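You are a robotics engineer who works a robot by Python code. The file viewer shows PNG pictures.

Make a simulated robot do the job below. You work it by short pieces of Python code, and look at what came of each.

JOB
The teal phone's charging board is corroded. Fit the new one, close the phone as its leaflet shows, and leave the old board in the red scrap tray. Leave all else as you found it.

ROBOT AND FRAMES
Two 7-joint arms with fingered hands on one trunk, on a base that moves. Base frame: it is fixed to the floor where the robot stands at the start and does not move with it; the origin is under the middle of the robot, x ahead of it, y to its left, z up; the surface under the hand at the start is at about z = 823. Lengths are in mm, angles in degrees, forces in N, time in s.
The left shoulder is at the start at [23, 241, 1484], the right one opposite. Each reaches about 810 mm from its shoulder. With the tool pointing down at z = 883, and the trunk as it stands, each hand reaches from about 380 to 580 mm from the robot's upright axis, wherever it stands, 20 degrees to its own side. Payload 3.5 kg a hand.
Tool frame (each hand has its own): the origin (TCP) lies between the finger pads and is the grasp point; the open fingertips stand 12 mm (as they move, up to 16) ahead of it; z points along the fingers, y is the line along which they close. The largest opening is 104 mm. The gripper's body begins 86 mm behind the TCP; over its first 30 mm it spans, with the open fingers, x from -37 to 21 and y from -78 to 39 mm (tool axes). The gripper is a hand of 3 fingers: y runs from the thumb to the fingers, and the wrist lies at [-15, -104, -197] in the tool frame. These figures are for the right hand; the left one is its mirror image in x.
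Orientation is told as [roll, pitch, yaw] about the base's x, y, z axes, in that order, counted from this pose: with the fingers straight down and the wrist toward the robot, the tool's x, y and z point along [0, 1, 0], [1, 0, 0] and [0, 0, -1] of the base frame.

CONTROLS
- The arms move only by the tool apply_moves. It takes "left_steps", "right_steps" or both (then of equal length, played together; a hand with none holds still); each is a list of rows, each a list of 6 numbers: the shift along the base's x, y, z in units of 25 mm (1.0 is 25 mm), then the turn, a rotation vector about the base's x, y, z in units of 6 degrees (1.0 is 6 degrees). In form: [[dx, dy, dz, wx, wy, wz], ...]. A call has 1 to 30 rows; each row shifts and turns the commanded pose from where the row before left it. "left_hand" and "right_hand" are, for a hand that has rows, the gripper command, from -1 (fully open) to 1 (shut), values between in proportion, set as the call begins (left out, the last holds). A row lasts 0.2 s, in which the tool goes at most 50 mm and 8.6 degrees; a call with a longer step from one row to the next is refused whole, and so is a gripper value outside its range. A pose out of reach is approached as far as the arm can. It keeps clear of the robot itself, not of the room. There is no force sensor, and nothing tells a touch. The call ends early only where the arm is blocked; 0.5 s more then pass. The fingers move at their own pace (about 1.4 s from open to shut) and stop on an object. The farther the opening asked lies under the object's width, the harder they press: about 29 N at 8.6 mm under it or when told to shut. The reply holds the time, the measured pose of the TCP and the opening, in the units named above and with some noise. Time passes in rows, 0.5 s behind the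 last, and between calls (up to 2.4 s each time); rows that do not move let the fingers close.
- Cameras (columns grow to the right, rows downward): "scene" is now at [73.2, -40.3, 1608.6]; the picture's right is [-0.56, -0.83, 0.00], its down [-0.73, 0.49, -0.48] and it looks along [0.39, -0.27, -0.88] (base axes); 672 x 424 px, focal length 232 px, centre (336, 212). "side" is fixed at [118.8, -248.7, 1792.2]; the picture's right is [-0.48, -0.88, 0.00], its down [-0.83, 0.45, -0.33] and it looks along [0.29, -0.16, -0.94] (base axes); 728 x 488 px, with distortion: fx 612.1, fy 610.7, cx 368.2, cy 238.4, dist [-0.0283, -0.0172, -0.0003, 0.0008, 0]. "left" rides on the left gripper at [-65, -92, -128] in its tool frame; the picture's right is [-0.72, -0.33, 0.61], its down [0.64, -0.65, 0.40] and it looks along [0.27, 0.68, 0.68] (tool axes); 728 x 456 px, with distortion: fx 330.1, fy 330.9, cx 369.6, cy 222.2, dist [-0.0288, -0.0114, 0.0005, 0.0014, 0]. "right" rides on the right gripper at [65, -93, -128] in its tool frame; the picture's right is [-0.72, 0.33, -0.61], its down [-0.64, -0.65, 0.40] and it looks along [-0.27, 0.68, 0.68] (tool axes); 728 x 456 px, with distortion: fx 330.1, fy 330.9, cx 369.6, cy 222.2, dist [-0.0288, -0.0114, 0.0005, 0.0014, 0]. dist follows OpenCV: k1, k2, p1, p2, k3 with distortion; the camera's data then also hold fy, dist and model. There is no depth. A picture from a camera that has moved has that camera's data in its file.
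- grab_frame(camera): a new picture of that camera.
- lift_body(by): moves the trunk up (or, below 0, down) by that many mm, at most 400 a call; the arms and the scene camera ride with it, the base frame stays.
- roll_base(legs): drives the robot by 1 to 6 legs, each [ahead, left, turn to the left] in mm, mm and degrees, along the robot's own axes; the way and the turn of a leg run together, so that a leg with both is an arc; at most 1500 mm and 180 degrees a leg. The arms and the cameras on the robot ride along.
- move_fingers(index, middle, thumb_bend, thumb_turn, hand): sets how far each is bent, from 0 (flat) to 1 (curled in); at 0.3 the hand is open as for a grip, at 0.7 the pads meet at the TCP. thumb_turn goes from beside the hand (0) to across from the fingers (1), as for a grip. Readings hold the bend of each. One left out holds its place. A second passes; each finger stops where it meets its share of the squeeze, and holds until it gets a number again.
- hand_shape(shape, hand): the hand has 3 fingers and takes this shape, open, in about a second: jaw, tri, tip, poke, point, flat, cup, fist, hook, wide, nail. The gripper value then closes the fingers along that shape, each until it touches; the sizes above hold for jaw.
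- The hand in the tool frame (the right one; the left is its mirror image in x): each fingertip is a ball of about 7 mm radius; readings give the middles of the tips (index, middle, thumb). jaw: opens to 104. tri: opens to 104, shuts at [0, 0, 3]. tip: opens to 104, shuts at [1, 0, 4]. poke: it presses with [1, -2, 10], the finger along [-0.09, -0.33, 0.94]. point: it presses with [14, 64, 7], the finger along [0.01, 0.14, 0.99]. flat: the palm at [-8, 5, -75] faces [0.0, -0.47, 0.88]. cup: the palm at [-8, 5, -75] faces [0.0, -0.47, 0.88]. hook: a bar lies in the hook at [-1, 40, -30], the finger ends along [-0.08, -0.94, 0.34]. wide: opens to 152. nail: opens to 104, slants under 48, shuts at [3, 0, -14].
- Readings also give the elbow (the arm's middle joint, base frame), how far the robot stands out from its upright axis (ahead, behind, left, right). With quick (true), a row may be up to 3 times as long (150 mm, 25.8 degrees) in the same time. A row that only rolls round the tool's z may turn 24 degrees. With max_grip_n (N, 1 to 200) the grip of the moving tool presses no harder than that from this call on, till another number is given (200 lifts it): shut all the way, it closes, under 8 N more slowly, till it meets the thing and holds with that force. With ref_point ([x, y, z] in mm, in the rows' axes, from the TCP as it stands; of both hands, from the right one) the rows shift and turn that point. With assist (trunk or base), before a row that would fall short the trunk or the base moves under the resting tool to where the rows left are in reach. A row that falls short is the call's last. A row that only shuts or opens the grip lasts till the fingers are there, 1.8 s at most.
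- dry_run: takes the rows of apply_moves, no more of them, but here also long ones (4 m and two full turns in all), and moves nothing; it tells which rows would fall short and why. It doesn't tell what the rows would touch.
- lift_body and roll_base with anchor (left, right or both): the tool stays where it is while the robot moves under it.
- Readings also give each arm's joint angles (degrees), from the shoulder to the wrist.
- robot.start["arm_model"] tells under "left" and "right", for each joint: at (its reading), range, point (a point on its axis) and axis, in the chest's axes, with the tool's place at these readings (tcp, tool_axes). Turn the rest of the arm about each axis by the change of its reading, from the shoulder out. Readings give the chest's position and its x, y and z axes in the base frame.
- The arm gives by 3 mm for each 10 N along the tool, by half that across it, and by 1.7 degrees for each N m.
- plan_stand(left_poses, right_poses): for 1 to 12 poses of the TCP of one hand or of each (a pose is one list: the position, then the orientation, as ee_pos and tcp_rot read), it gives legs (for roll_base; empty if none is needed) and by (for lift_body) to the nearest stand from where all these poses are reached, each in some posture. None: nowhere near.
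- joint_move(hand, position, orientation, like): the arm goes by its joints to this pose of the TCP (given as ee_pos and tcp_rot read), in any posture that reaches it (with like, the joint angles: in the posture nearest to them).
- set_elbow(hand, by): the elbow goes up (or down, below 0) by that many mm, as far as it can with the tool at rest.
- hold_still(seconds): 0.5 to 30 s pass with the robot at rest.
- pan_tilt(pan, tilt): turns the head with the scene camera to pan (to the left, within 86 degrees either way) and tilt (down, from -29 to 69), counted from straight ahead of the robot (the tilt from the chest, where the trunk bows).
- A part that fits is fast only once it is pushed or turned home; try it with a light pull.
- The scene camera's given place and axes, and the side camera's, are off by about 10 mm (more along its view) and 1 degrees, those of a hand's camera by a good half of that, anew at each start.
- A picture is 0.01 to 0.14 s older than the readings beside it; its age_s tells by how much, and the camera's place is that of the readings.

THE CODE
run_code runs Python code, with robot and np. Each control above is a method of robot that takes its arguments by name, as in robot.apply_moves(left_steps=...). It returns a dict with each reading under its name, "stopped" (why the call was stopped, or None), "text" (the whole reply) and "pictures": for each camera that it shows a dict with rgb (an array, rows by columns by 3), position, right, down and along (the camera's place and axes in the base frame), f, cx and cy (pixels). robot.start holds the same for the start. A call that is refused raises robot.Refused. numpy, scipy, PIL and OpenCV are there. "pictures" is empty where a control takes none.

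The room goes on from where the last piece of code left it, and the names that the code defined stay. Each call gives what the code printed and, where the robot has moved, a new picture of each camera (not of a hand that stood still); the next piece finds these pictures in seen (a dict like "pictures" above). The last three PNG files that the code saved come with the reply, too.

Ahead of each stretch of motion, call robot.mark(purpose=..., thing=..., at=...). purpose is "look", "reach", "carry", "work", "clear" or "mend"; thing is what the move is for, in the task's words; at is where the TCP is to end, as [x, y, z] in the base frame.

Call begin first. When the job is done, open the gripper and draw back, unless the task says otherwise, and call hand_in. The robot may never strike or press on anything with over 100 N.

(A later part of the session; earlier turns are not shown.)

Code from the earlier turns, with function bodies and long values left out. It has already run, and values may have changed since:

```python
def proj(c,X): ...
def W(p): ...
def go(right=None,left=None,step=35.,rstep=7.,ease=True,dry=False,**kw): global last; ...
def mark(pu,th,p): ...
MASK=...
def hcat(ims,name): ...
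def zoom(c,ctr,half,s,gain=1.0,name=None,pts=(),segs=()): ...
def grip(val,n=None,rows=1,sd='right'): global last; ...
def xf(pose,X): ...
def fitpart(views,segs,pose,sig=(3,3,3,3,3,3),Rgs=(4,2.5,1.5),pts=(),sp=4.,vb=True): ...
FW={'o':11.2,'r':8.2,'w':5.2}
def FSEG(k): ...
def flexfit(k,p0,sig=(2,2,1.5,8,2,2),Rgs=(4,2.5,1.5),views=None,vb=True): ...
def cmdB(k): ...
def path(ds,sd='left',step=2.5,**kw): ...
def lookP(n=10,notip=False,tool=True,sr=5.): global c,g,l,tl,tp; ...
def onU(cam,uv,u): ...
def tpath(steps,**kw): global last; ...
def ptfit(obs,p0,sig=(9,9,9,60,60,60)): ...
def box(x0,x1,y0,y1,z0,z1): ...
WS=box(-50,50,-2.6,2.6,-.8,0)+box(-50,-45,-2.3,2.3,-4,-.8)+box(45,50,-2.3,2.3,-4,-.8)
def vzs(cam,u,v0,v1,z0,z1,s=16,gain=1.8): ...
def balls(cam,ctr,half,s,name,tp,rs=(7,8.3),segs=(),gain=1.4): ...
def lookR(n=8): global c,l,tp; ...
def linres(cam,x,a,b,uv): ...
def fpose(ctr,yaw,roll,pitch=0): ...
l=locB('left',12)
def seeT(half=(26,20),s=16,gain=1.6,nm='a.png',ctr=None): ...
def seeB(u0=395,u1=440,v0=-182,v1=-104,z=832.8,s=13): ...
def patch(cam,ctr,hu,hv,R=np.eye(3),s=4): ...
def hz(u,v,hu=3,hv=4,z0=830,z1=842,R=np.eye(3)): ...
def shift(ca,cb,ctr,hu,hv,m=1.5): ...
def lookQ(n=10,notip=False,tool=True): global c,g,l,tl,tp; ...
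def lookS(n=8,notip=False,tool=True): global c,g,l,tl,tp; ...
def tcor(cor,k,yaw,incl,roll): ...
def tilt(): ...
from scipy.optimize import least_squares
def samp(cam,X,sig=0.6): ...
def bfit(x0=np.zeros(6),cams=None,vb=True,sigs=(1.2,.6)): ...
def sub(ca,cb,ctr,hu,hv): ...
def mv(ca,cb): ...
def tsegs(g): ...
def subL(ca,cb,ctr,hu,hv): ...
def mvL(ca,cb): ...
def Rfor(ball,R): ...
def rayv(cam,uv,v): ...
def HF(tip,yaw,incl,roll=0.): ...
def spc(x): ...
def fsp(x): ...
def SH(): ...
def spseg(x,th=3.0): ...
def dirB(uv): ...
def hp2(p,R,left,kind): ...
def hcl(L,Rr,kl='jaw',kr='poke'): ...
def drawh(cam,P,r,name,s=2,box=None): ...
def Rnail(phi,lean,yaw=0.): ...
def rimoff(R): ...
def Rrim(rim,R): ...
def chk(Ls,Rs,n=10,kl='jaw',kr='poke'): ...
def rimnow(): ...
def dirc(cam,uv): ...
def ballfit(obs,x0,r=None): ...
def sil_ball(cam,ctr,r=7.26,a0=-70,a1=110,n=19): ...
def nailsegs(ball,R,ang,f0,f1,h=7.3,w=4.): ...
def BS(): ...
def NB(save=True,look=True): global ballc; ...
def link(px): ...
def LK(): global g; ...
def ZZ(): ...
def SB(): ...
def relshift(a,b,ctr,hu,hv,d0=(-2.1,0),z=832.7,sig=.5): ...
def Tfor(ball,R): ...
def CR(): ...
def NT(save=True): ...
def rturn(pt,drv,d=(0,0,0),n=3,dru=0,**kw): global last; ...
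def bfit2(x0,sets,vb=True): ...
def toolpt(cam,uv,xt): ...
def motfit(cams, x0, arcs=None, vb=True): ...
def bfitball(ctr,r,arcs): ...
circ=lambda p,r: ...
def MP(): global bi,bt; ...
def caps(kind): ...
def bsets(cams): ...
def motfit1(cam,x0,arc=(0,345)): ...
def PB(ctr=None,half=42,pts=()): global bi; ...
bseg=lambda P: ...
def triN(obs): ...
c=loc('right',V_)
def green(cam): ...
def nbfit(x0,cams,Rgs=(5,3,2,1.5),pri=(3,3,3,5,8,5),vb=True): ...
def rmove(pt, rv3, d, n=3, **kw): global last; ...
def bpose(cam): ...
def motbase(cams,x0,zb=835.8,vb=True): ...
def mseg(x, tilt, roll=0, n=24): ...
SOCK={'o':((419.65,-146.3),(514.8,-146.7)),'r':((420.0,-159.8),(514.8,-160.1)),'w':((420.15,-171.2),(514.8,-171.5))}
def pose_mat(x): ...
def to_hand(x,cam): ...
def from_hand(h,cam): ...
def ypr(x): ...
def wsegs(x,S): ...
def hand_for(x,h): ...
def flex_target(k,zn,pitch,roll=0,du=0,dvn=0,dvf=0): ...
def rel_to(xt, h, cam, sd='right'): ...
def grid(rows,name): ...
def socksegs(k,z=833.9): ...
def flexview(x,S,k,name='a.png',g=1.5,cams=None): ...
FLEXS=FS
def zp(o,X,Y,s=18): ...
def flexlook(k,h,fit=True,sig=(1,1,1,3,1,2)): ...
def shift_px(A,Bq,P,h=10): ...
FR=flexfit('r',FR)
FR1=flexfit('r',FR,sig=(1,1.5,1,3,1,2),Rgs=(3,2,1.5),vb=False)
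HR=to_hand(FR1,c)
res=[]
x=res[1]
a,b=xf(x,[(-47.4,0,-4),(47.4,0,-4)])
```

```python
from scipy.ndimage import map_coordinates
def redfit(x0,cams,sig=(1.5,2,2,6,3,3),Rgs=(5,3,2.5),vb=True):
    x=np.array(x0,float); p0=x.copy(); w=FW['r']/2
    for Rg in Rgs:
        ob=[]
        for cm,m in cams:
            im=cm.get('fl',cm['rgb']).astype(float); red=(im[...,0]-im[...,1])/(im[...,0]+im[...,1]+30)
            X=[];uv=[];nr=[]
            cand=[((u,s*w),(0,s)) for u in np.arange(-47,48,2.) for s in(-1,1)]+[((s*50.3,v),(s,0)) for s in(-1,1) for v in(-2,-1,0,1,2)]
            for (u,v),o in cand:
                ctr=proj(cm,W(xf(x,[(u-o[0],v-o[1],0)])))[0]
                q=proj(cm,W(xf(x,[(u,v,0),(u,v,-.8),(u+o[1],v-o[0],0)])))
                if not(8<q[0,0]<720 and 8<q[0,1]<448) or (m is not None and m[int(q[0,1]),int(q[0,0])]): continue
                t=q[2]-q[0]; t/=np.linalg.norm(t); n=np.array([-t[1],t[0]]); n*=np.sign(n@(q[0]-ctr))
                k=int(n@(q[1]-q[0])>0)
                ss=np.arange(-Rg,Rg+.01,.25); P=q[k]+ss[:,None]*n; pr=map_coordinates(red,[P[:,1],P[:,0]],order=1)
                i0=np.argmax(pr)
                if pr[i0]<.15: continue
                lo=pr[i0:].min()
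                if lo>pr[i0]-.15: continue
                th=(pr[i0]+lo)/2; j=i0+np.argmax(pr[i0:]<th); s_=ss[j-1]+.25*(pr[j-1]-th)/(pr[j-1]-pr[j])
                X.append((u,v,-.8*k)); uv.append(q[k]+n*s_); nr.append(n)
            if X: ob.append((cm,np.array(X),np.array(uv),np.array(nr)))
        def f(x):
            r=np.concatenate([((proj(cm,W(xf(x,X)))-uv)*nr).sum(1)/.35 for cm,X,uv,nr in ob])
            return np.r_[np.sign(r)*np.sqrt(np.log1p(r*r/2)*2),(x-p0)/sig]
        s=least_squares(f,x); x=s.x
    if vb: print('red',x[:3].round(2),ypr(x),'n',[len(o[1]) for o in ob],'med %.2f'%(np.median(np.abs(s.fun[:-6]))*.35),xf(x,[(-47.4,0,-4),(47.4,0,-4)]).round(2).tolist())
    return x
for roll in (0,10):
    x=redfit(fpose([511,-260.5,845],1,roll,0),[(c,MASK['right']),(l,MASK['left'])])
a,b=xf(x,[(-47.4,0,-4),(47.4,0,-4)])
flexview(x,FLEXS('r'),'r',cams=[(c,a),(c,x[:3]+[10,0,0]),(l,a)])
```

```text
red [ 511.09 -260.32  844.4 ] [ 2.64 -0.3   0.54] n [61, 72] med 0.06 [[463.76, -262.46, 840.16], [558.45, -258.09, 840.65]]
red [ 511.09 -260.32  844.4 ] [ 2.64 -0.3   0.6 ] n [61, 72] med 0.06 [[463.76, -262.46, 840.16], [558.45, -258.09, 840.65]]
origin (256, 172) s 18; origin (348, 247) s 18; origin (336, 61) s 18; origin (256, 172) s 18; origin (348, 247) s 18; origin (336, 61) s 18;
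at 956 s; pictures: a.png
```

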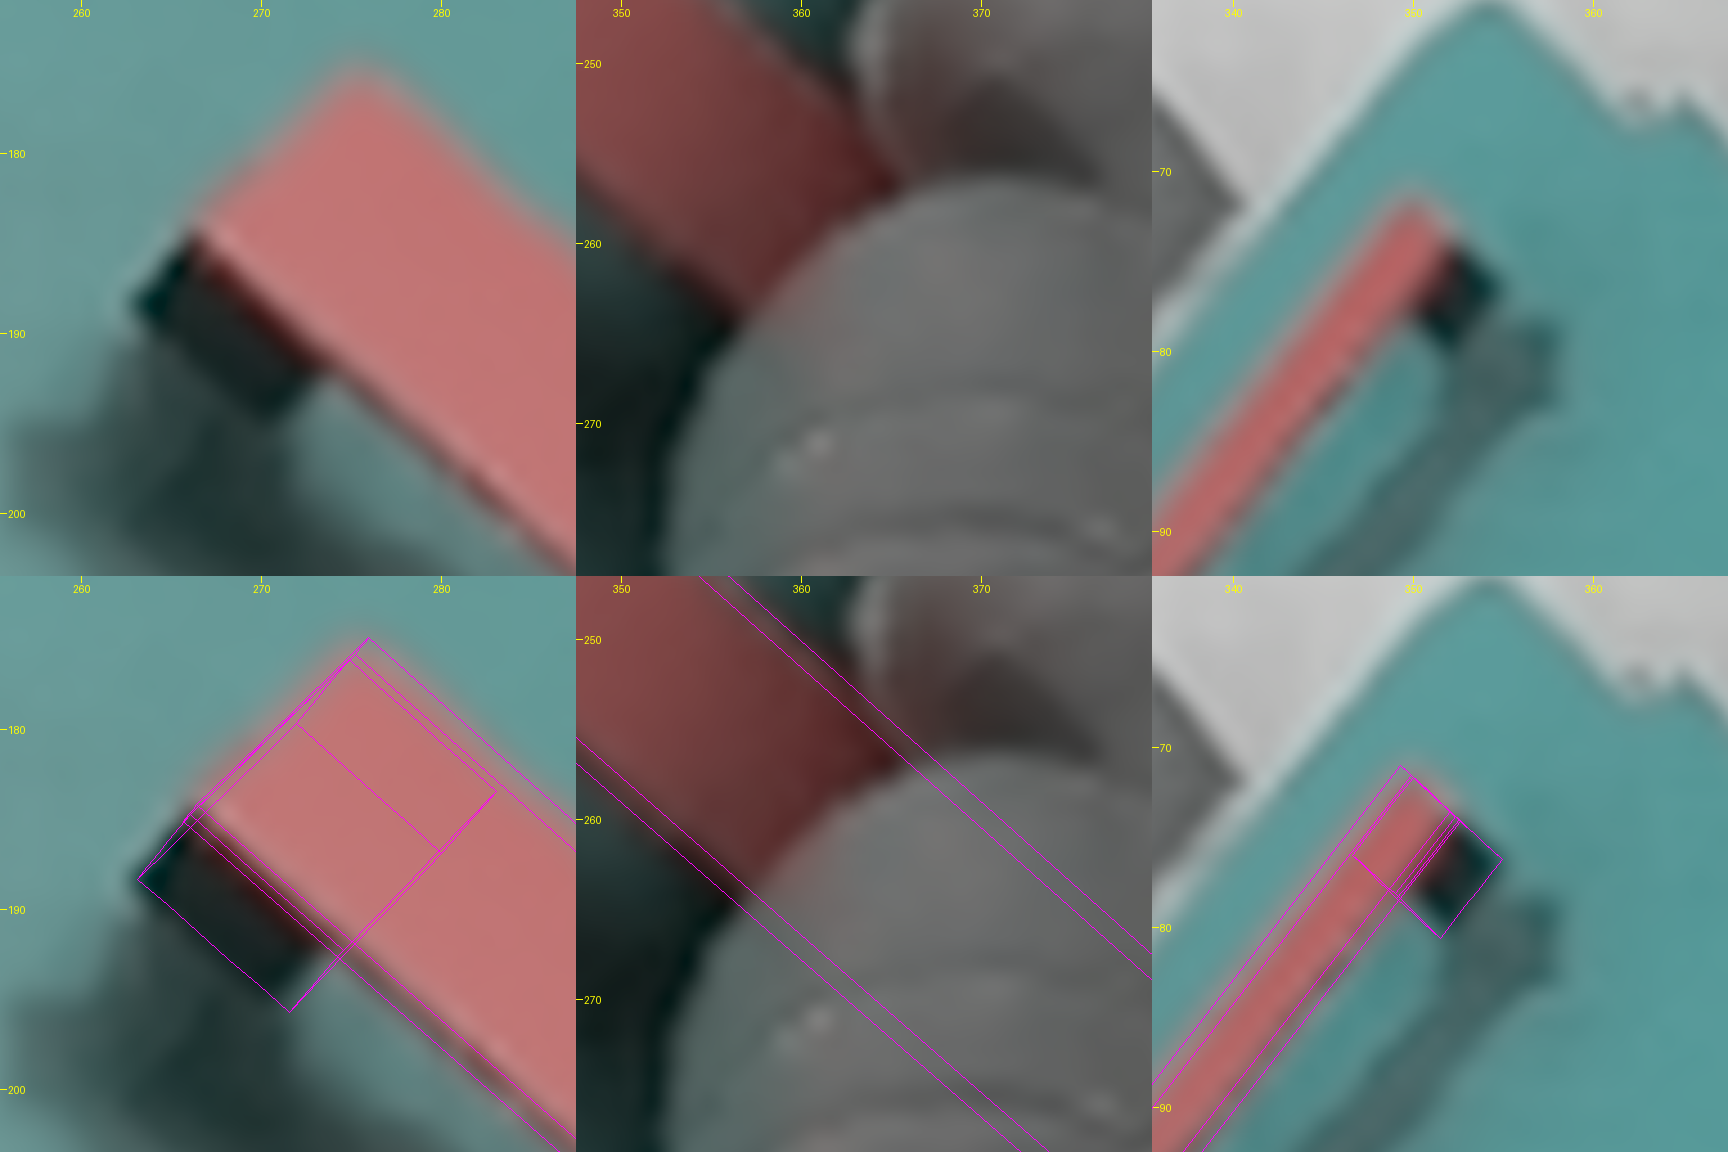

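```python
HR=to_hand(x,c); print(HR[0].round(2))
xt=flex_target('r',840.,-3.,0)
pT,RT_=rel_to(xt,HR,c); print(pT.round(1))
p0,R0_=cmdB('right')
mark('carry','red flex cable',pT)
go(right=[(p0+[0,3,11],R0_),(np.r_[pT[:2]+[0,-12],p0[2]+12],RT_),(pT+[0,-1,0],RT_)],step=14,right_hand=1.,max_grip_n=3)
def redlook(h,name='a.png'):
    lookS(tool=False); x=from_hand(h,c); print('carried',ypr(x),xf(x,[(-47.4,0,-4),(47.4,0,-4)]).round(2).tolist())
    x=redfit(x,[(c,MASK['right']),(l,MASK['left'])],Rgs=(3,2.5,2.5)); print('socket',SOCK['r'],'inhand',to_hand(x,c)[0].round(2))
    flexview(x,FLEXS('r'),'r',name); return x
x=redlook(HR)
```

```text
[15.97 -1.94 -9.24]
shift [-43.39  98.74   2.8 ] turn [-0.54 -2.71 -2.84]
[ 481.6 -160.7  837.2]
right t 958.0 bench [ 482.81 -158.2   835.9 ] [-2.9  -1.9  91.82] w 1.3 tips [[3.4, 5.4, -13.5], [-7.7, -2.8, -53.9], [2.6, -10.5, -14.7]] bend [0.76, 0.97, 0.5, 1.0] stop None []
R [ 483.08 -157.81  837.31] idx [ 478.8  -152.98  850.78] th [ 480.04 -168.88  851.49] | L [520.67 -40.41 868.2 ] -cmd [ 0.67 -0.41  0.2 ] model [433.15 -41.64 858.11]
carried [-0.61 -3.03  0.02] [[419.59, -160.03, 839.11], [514.25, -161.04, 844.12]]
red [ 466.87 -161.75  845.84] [-0.49 -4.78  1.44] n [34, 59] med 0.18 [[419.97, -161.25, 837.91], [514.44, -162.06, 845.81]]
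socket ((420.0, -160.55), (514.8, -160.85)) inhand [15.84 -3.15 -9.51]
origin (422, 63) s 18; origin (326, 155) s 18; origin (254, 175) s 18; origin (422, 63) s 18; origin (326, 155) s 18; origin (254, 175) s 18;
at 958 s; pictures: scene, right, side, a.png
```

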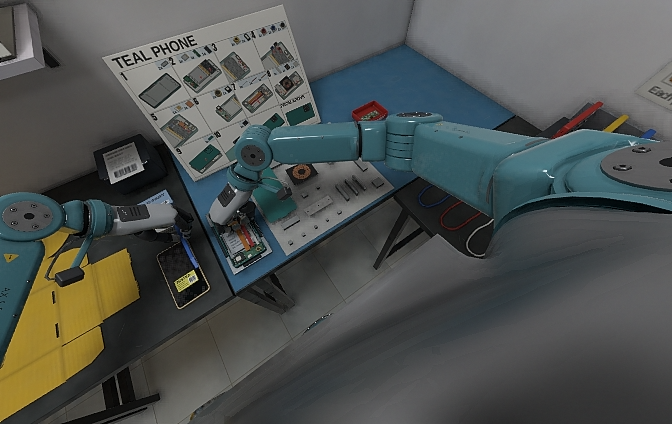

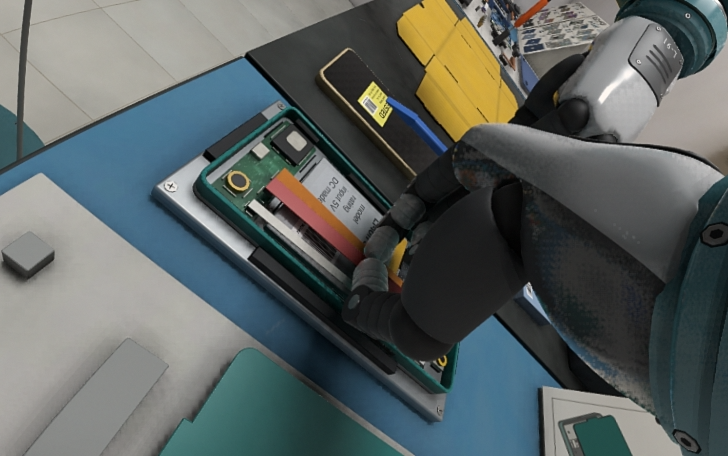

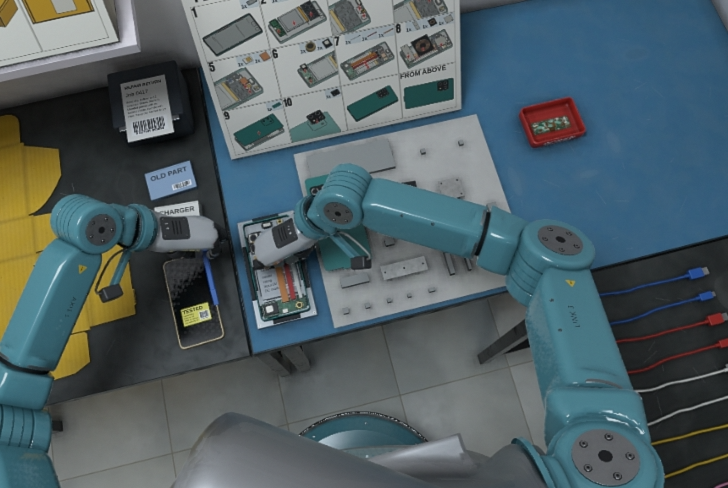

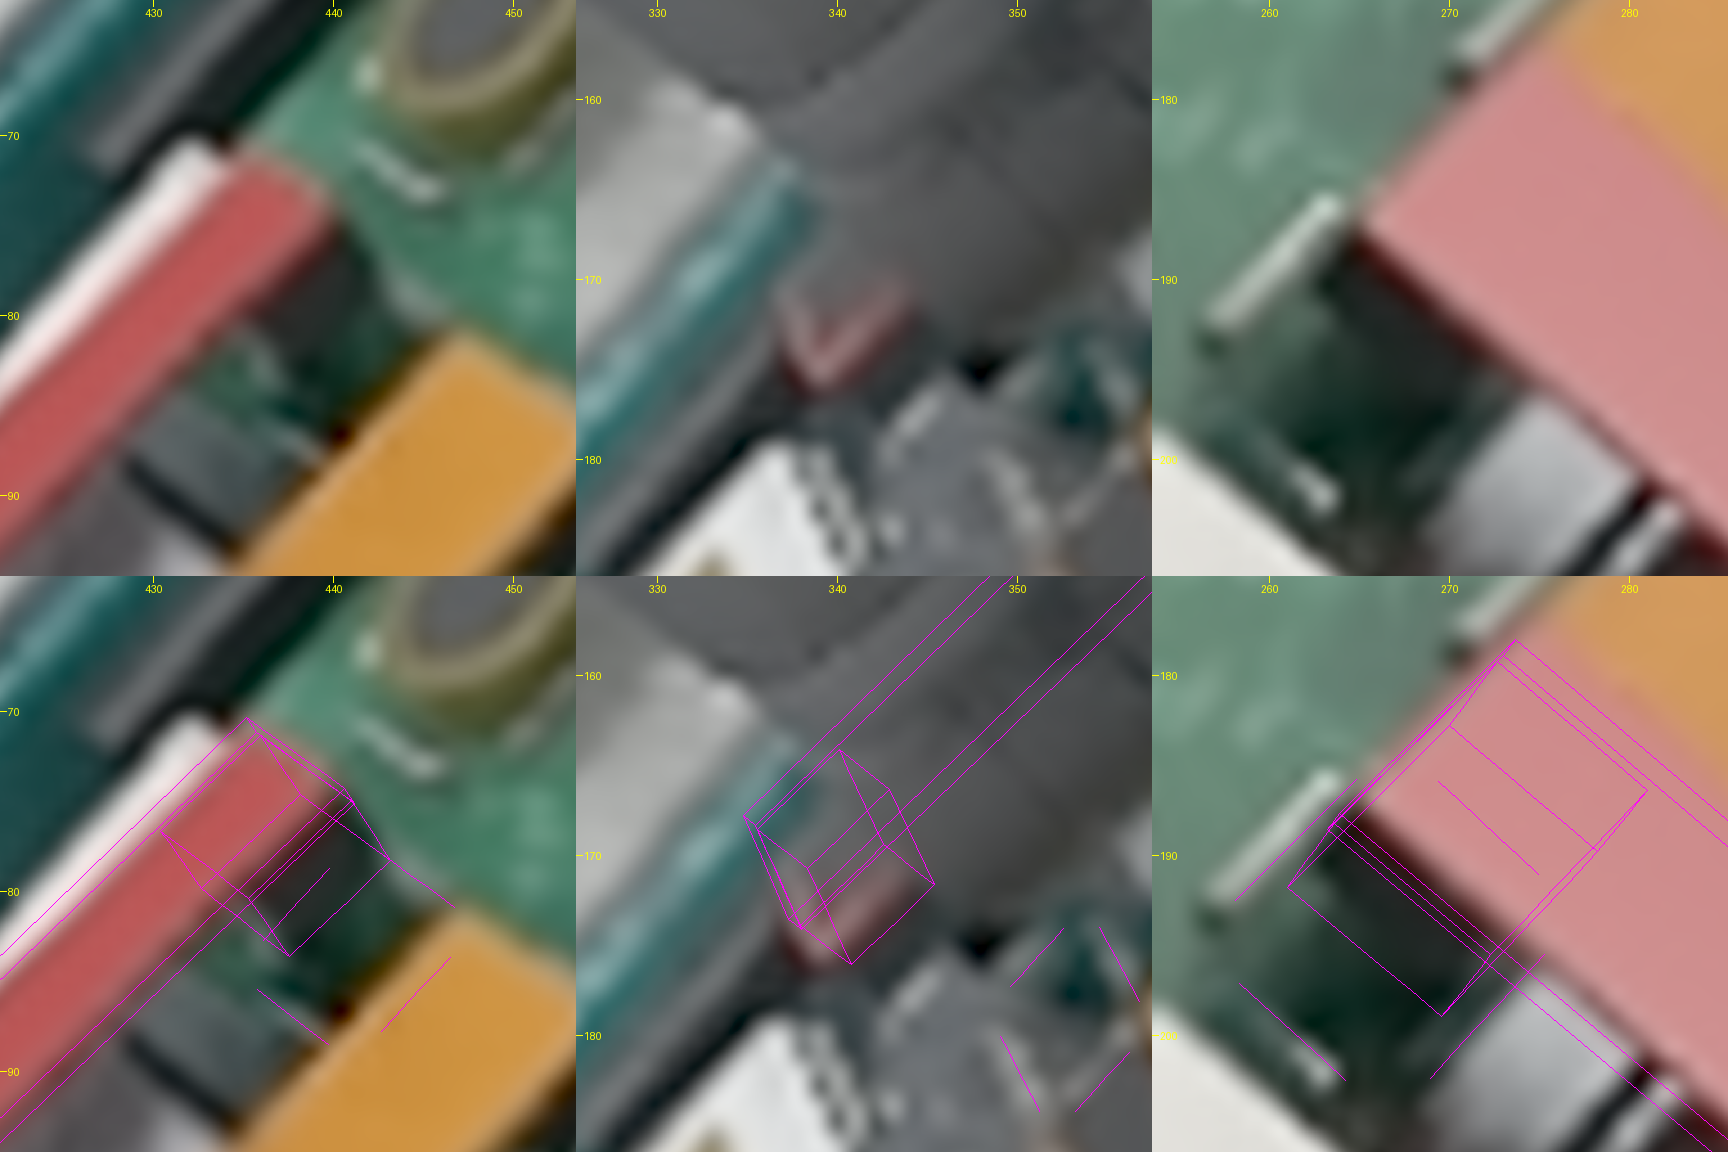

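```python
x0=from_hand(HR,c)
pts=[(l,(50.2,4.0,0),np.array([339.0,175.7])),(c,(-50.2,-4.0,0),np.array([264.9,186.8])),(c,(-50.2,4.0,0),np.array([274.7,176.7]))]
x=fitpart([(c,MASK['right']),(l,MASK['left'])],FSEG('r'),x0,sig=(1,1,1,3,2,2),Rgs=(2,1.5,1.2),pts=pts,sp=3.)
print(x[:3].round(2),ypr(x),xf(x,[(-47.4,0,-4),(47.4,0,-4)]).round(2).tolist(),to_hand(x,c)[0].round(2))
flexview(x,FLEXS('r'),'r')
hcat([zoom(c,x[:3]+[10,0,0],(40,40),10,gain=1.6,segs=wsegs(x,FSEG('r'))),zoom(l,x[:3]+[10,0,0],(40,40),10,gain=1.6,segs=wsegs(x,FSEG('r')))],'b.png')
```

```text
pose [ 467.27 -160.88  845.17    2.87   -3.27    0.26] n [47, 55] med 0.17 sd [0.07 0.05 0.04 0.47 0.08 0.09]
[ 467.27 -160.88  845.17] [ 0.18 -3.27  2.86] [[420.18, -160.83, 838.47], [514.82, -160.53, 843.88]] [15.45 -2.31 -8.78]
origin (421, 63) s 18; origin (328, 158) s 18; origin (255, 174) s 18; origin (421, 63) s 18; origin (328, 158) s 18; origin (255, 174) s 18; origin (324, 224) s 10; origin (336, 96) s 10;
at 958 s; pictures: a.png, b.png
```

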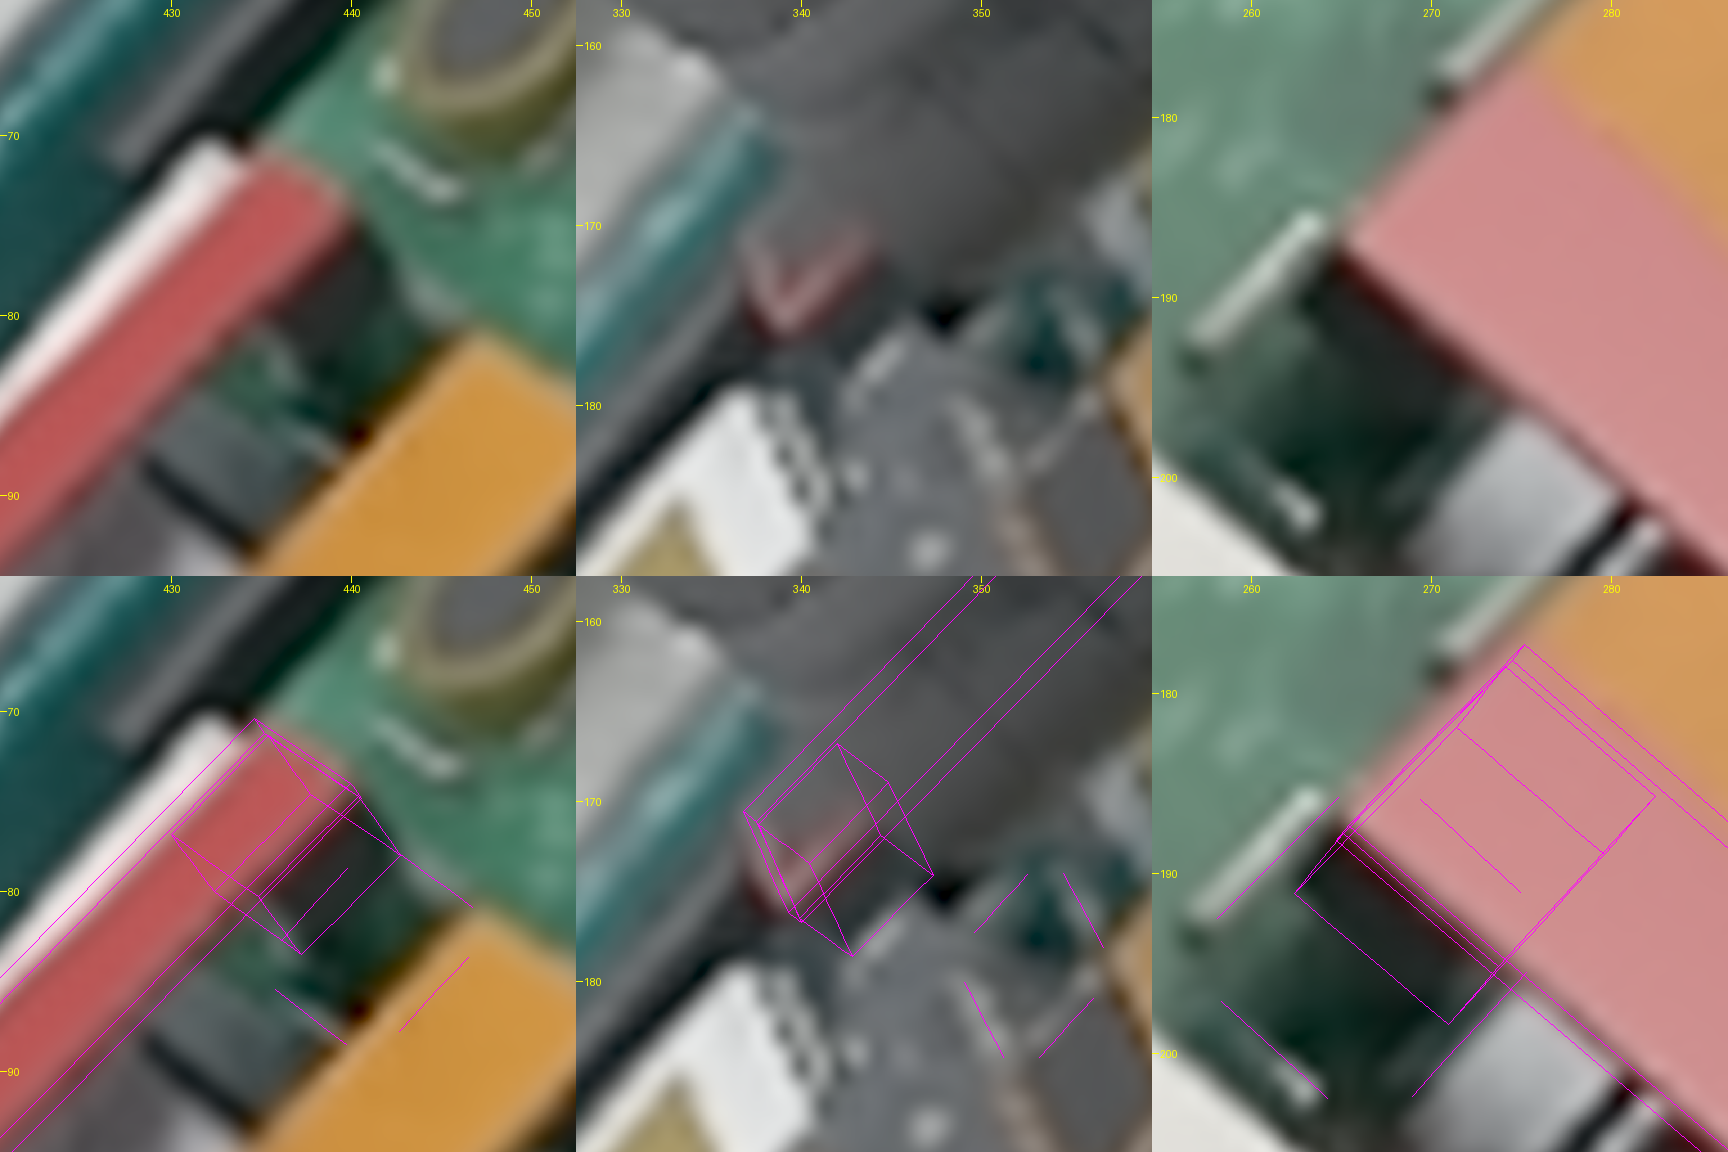

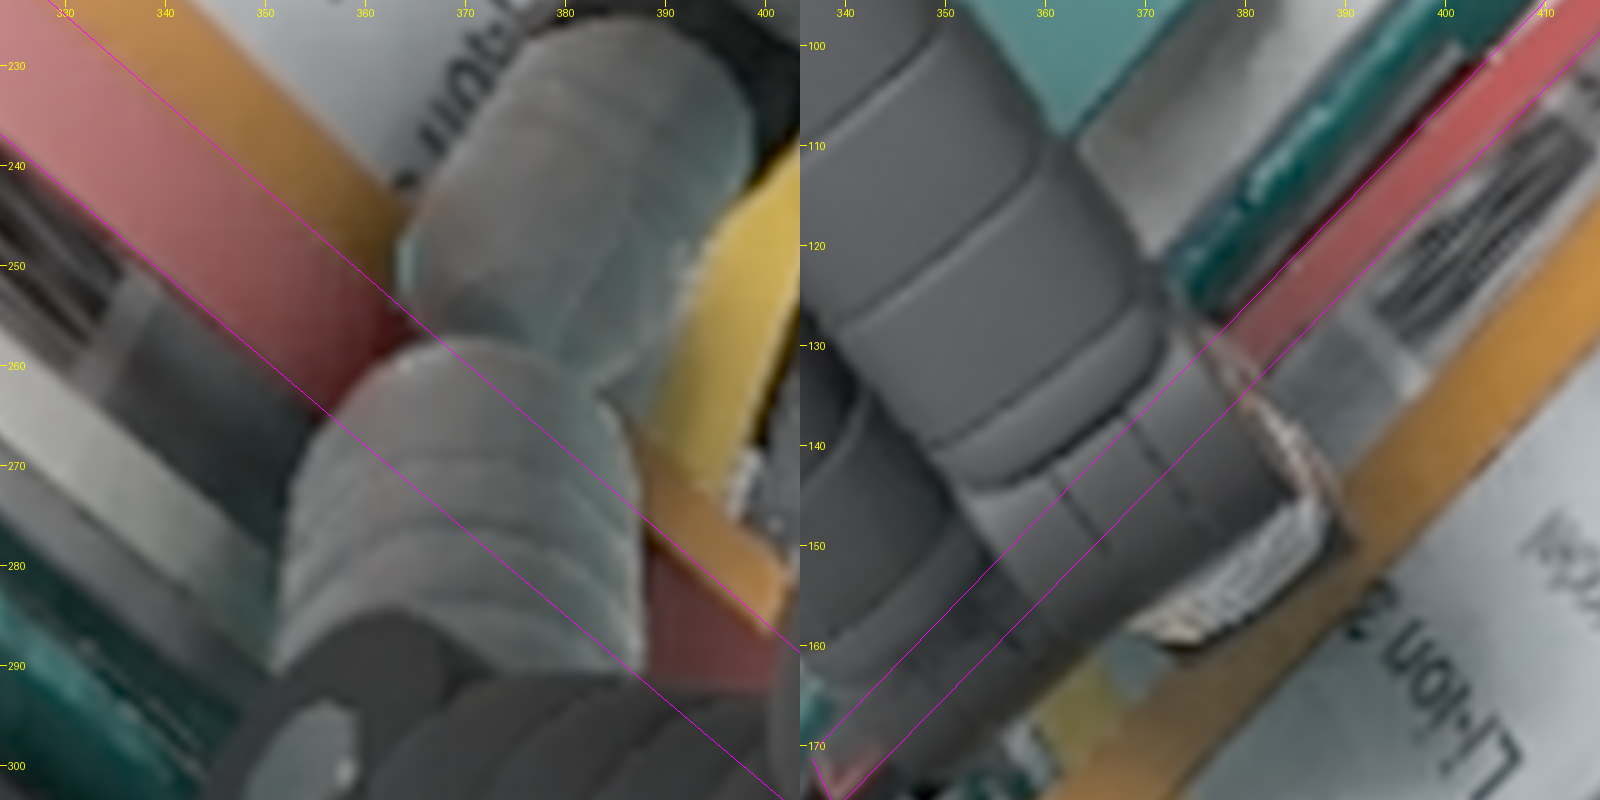

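```python
HR=to_hand(x,c)
def redlook(h,name='a.png'):
    lookS(tool=False); x=from_hand(h,c); print('carried',ypr(x),xf(x,[(-47.4,0,-4),(47.4,0,-4)]).round(2).tolist())
    x=flexfit('r',x,sig=(1,1,1,2,1.5,1.5),Rgs=(2,1.5,1.2),vb=False); print('fit',ypr(x),xf(x,[(-47.4,0,-4),(47.4,0,-4)]).round(2).tolist(),'socket',SOCK['r'],'inhand',to_hand(x,c)[0].round(2))
    flexview(x,FLEXS('r'),'r',name); return x
a,b=xf(x,[(-47.4,0,-4),(47.4,0,-4)])
mark('carry','red flex cable',c['tcp']+[0,0,-4.2])
rmove(a,[0,0,-.35],[-.2,.25,-4.0],n=4)
x=redlook(HR)
```

```text
right t 959.2 bench [ 483.91 -158.84  832.4 ] [-3.   -2.1  92.02] w 1.3 tips [[3.4, 5.4, -13.5], [-7.7, -2.8, -53.9], [2.6, -10.5, -14.7]] bend [0.76, 0.97, 0.5, 1.0] stop None []
R [ 483.23 -159.21  833.52] idx [ 478.96 -154.4   847.  ] th [ 480.21 -170.3   847.7 ] | L [520.67 -40.39 868.17] -cmd [ 0.67 -0.39  0.17] model [433.15 -41.61 858.08]
carried [ 0.22 -3.25  2.92] [[420.33, -162.28, 834.71], [514.98, -161.91, 840.09]]
fit [-0.4  -3.44  5.43] [[420.33, -161.79, 834.73], [514.96, -162.46, 840.42]] socket ((420.0, -160.55), (514.8, -160.85)) inhand [15.47 -2.51 -8.95]
origin (423, 66) s 18; origin (330, 158) s 18; origin (256, 174) s 18; origin (423, 66) s 18; origin (330, 158) s 18; origin (256, 174) s 18;
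at 959 s; pictures: scene, right, side, a.png
```

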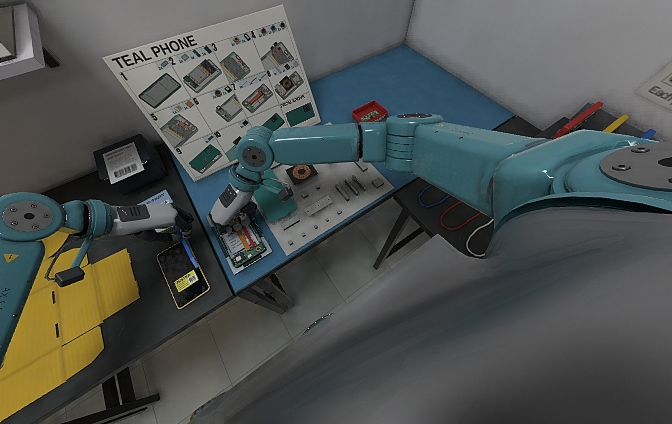

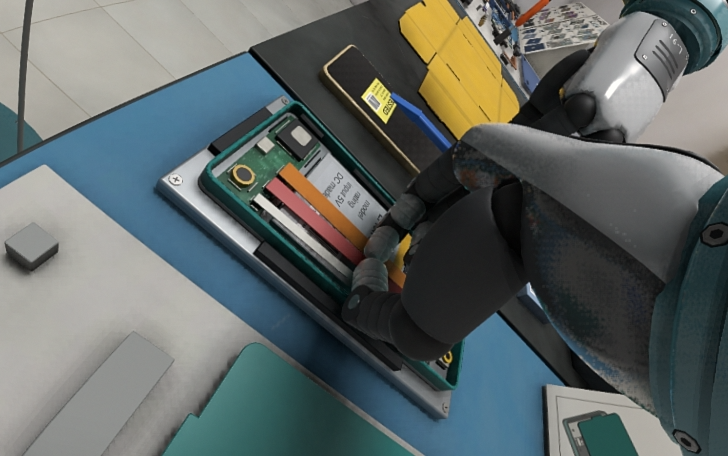

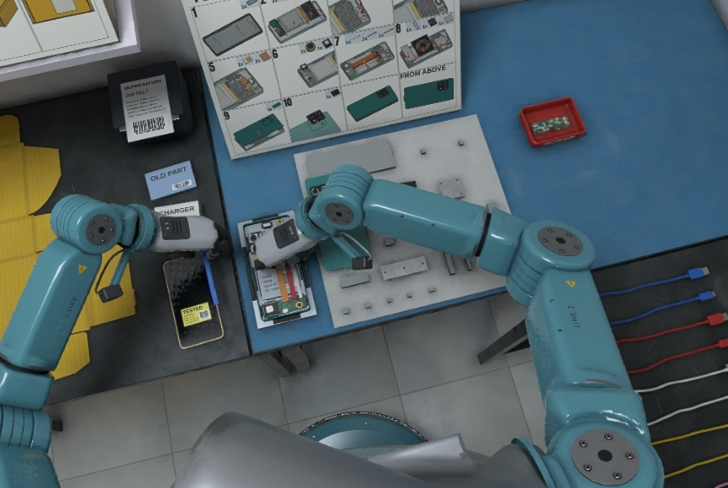

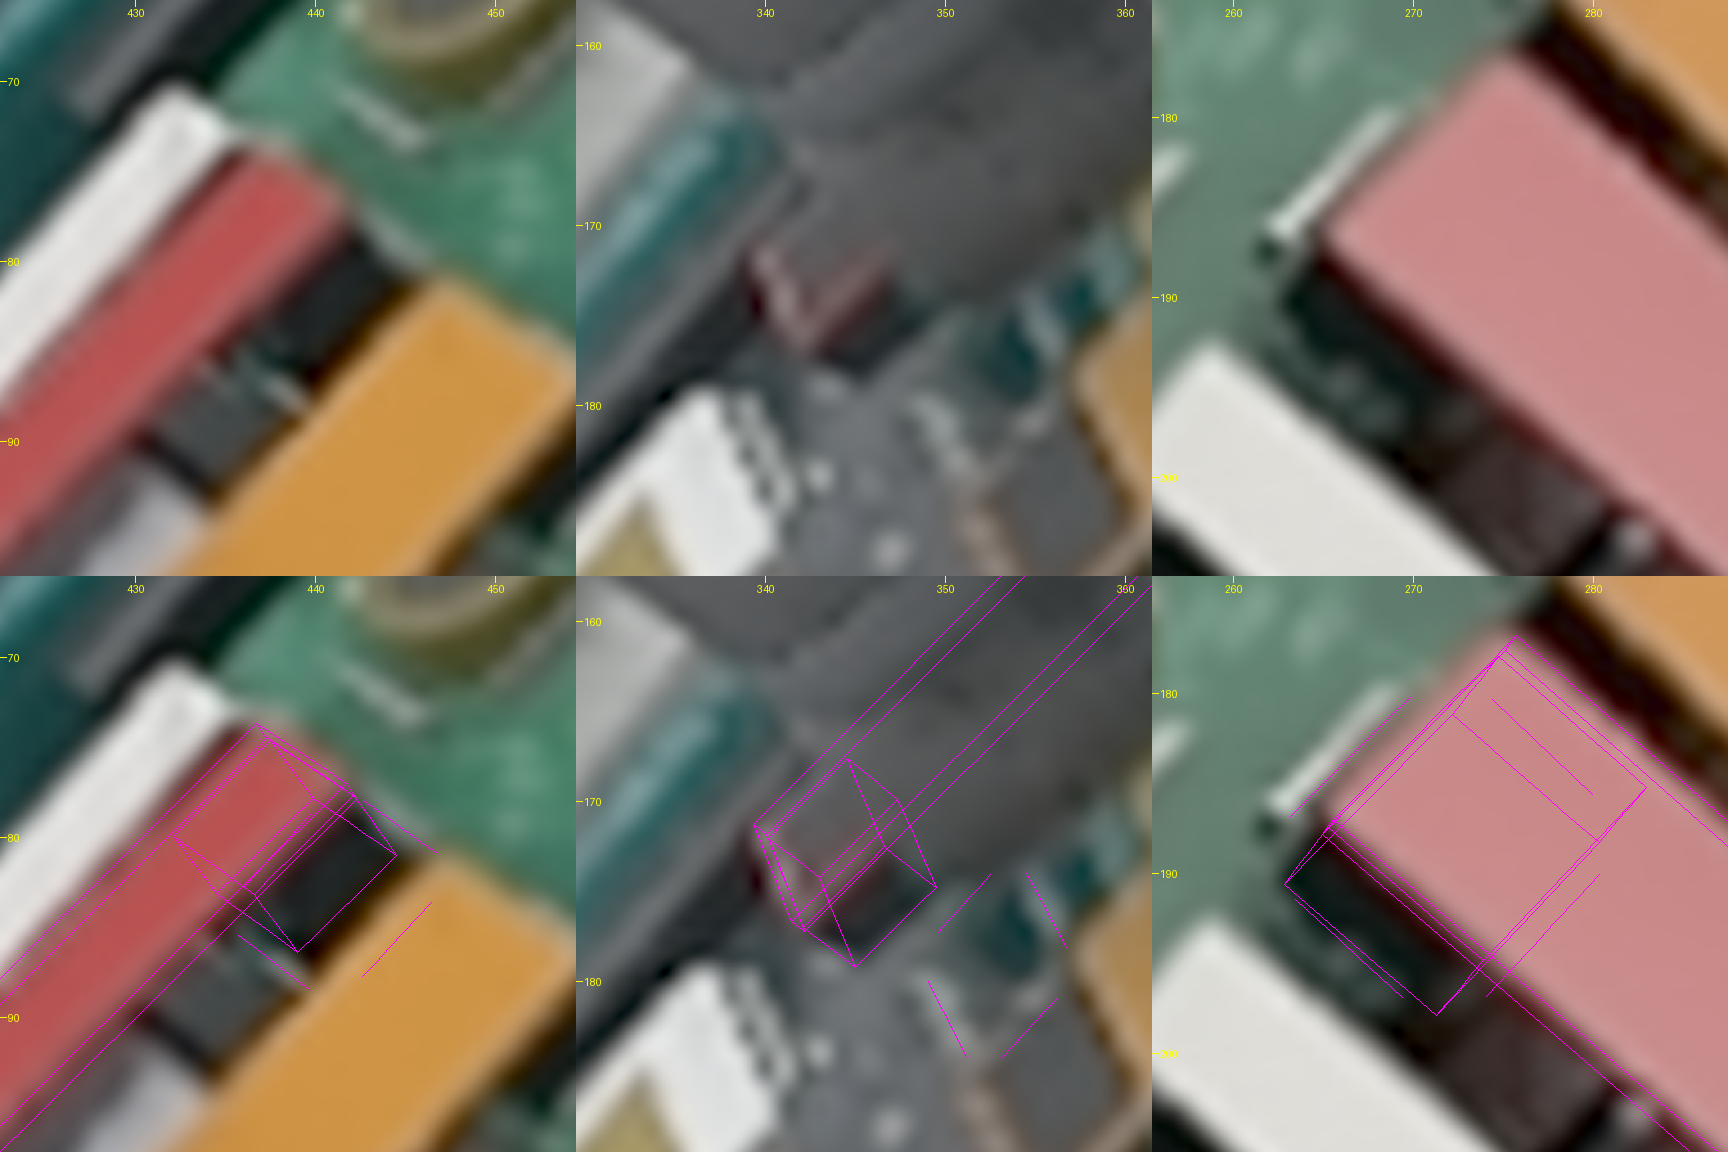

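```python
path([(-.4,1.4,0),(0,0,-.1),(0,0,-1.4)],sd='right',step=.7)
x=redlook(HR)
```

```text
right t 960.3 bench [ 481.52 -158.02  830.1 ] [-3.1  -1.9  91.92] w 1.2 tips [[3.4, 5.4, -13.5], [-7.7, -2.8, -53.9], [2.9, -9.7, -15.7]] bend [0.76, 0.97, 0.5, 1.0] stop None []
R [ 481.92 -157.28  831.51] idx [ 477.65 -152.48  844.99] th [ 478.51 -167.62  846.69] | L [520.67 -40.42 868.19] -cmd [ 0.67 -0.42  0.19] model [433.15 -41.65 858.11]
carried [ 0.18 -3.27  2.93] [[419.02, -160.31, 832.68], [513.66, -160.01, 838.08]]
fit [ 0.88 -1.51  7.9 ] [[418.83, -161.43, 834.87], [513.59, -159.97, 837.37]] socket ((420.0, -160.55), (514.8, -160.85)) inhand [15.44 -3.18 -9.53]
origin (425, 65) s 18; origin (335, 161) s 18; origin (256, 173) s 18; origin (425, 65) s 18; origin (335, 161) s 18; origin (256, 173) s 18;
at 960 s; pictures: scene, side, a.png
```

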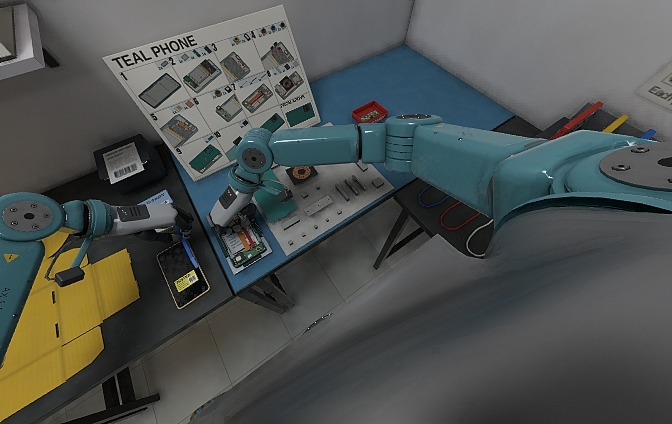

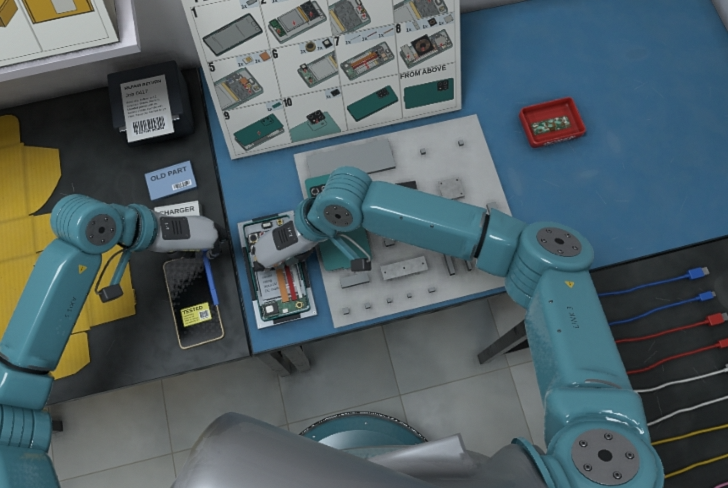

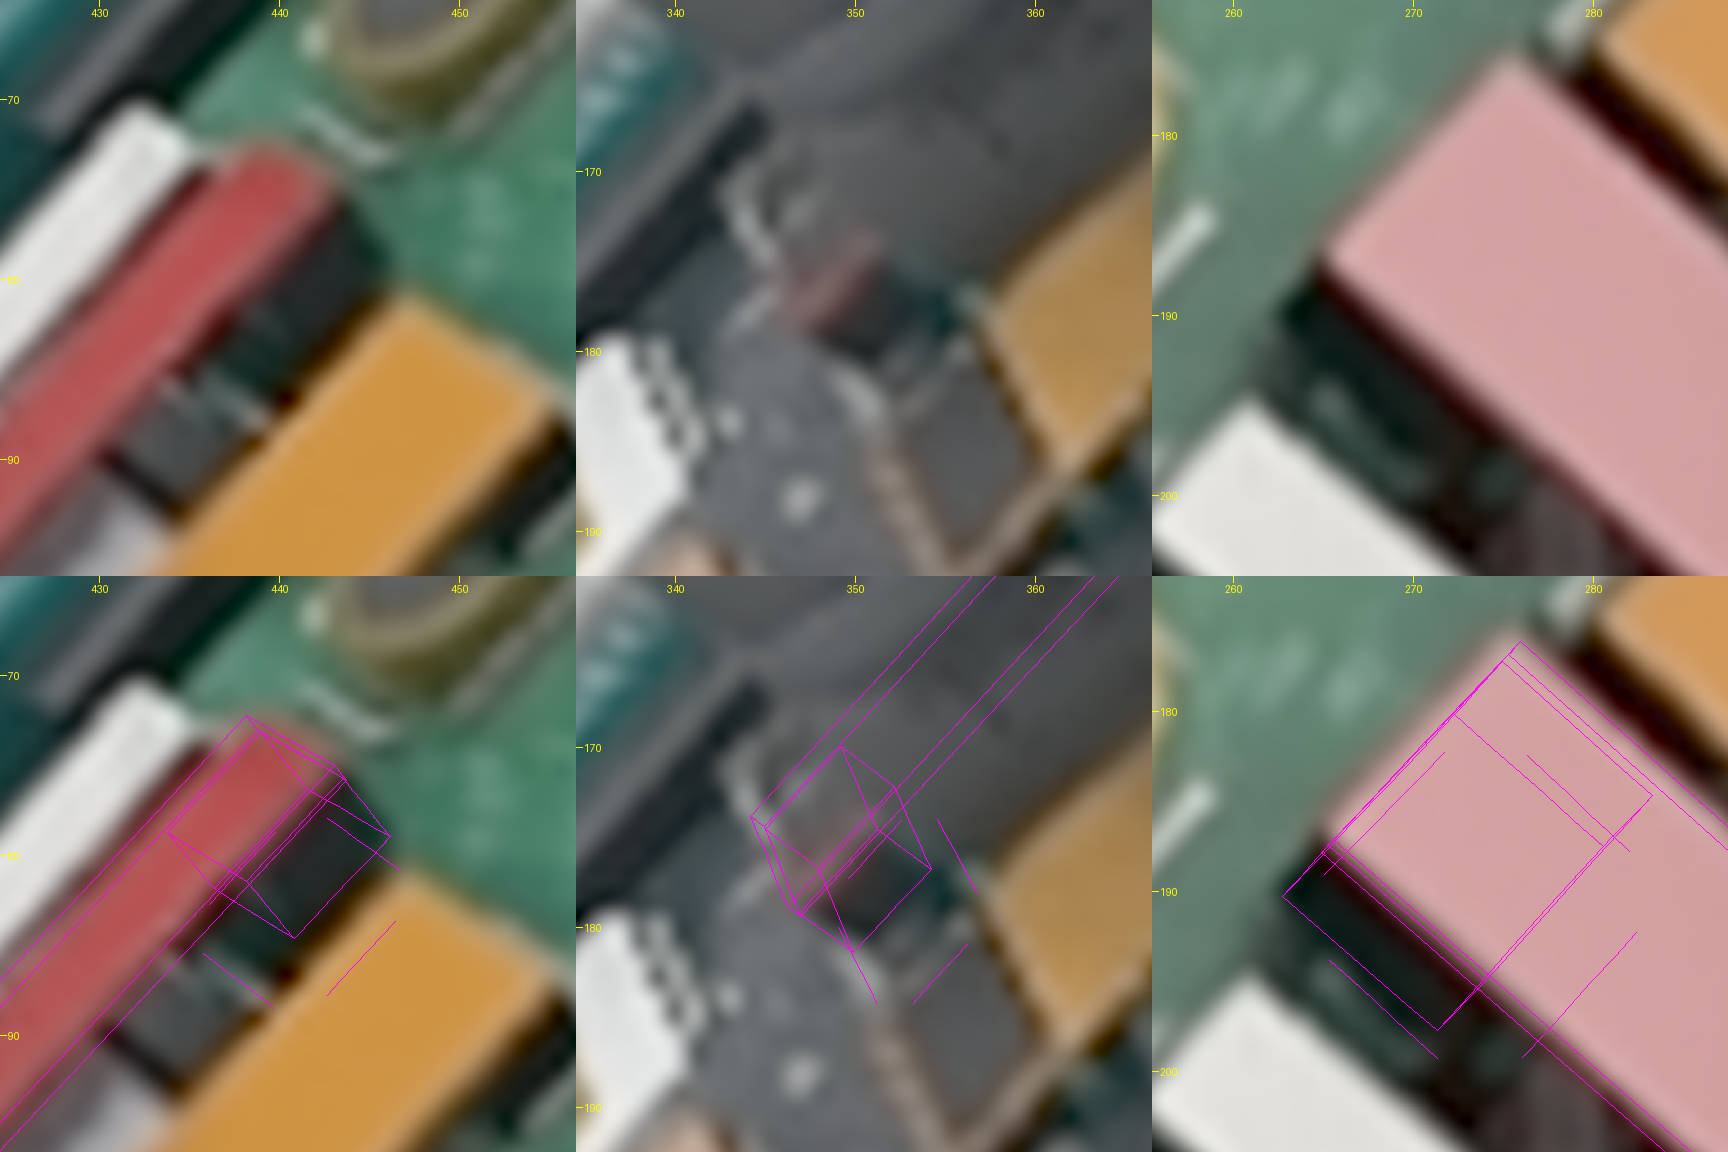

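```python
HR=to_hand(x,c)
rmove(x[:3],[0,0,-.9],[1.0,0,.2],n=2)
x=redlook(HR)
```

```text
right t 961.0 bench [ 484.14 -158.15  831.2 ] [-2.9  -2.   90.92] w 0.9 tips [[3.4, 5.4, -13.5], [-7.7, -2.8, -53.9], [2.9, -9.7, -15.7]] bend [0.76, 0.97, 0.5, 1.0] stop None []
R [ 483.47 -158.2   832.43] idx [ 479.3  -153.31  845.91] th [ 479.92 -168.46  847.63] | L [520.7  -40.32 868.28] -cmd [ 0.7  -0.32  0.28] model [433.19 -41.54 858.18]
carried [-0.03 -1.41  7.82] [[420.33, -161.34, 835.9], [515.1, -161.39, 838.24]]
fit [-0.16 -2.21  9.11] [[420.43, -161.08, 834.9], [515.16, -161.35, 838.56]] socket ((420.0, -160.55), (514.8, -160.85)) inhand [15.43 -3.13 -9.17]
origin (424, 67) s 18; origin (332, 160) s 18; origin (255, 174) s 18; origin (424, 67) s 18; origin (332, 160) s 18; origin (255, 174) s 18;
at 961 s; pictures: scene, side, a.png
```

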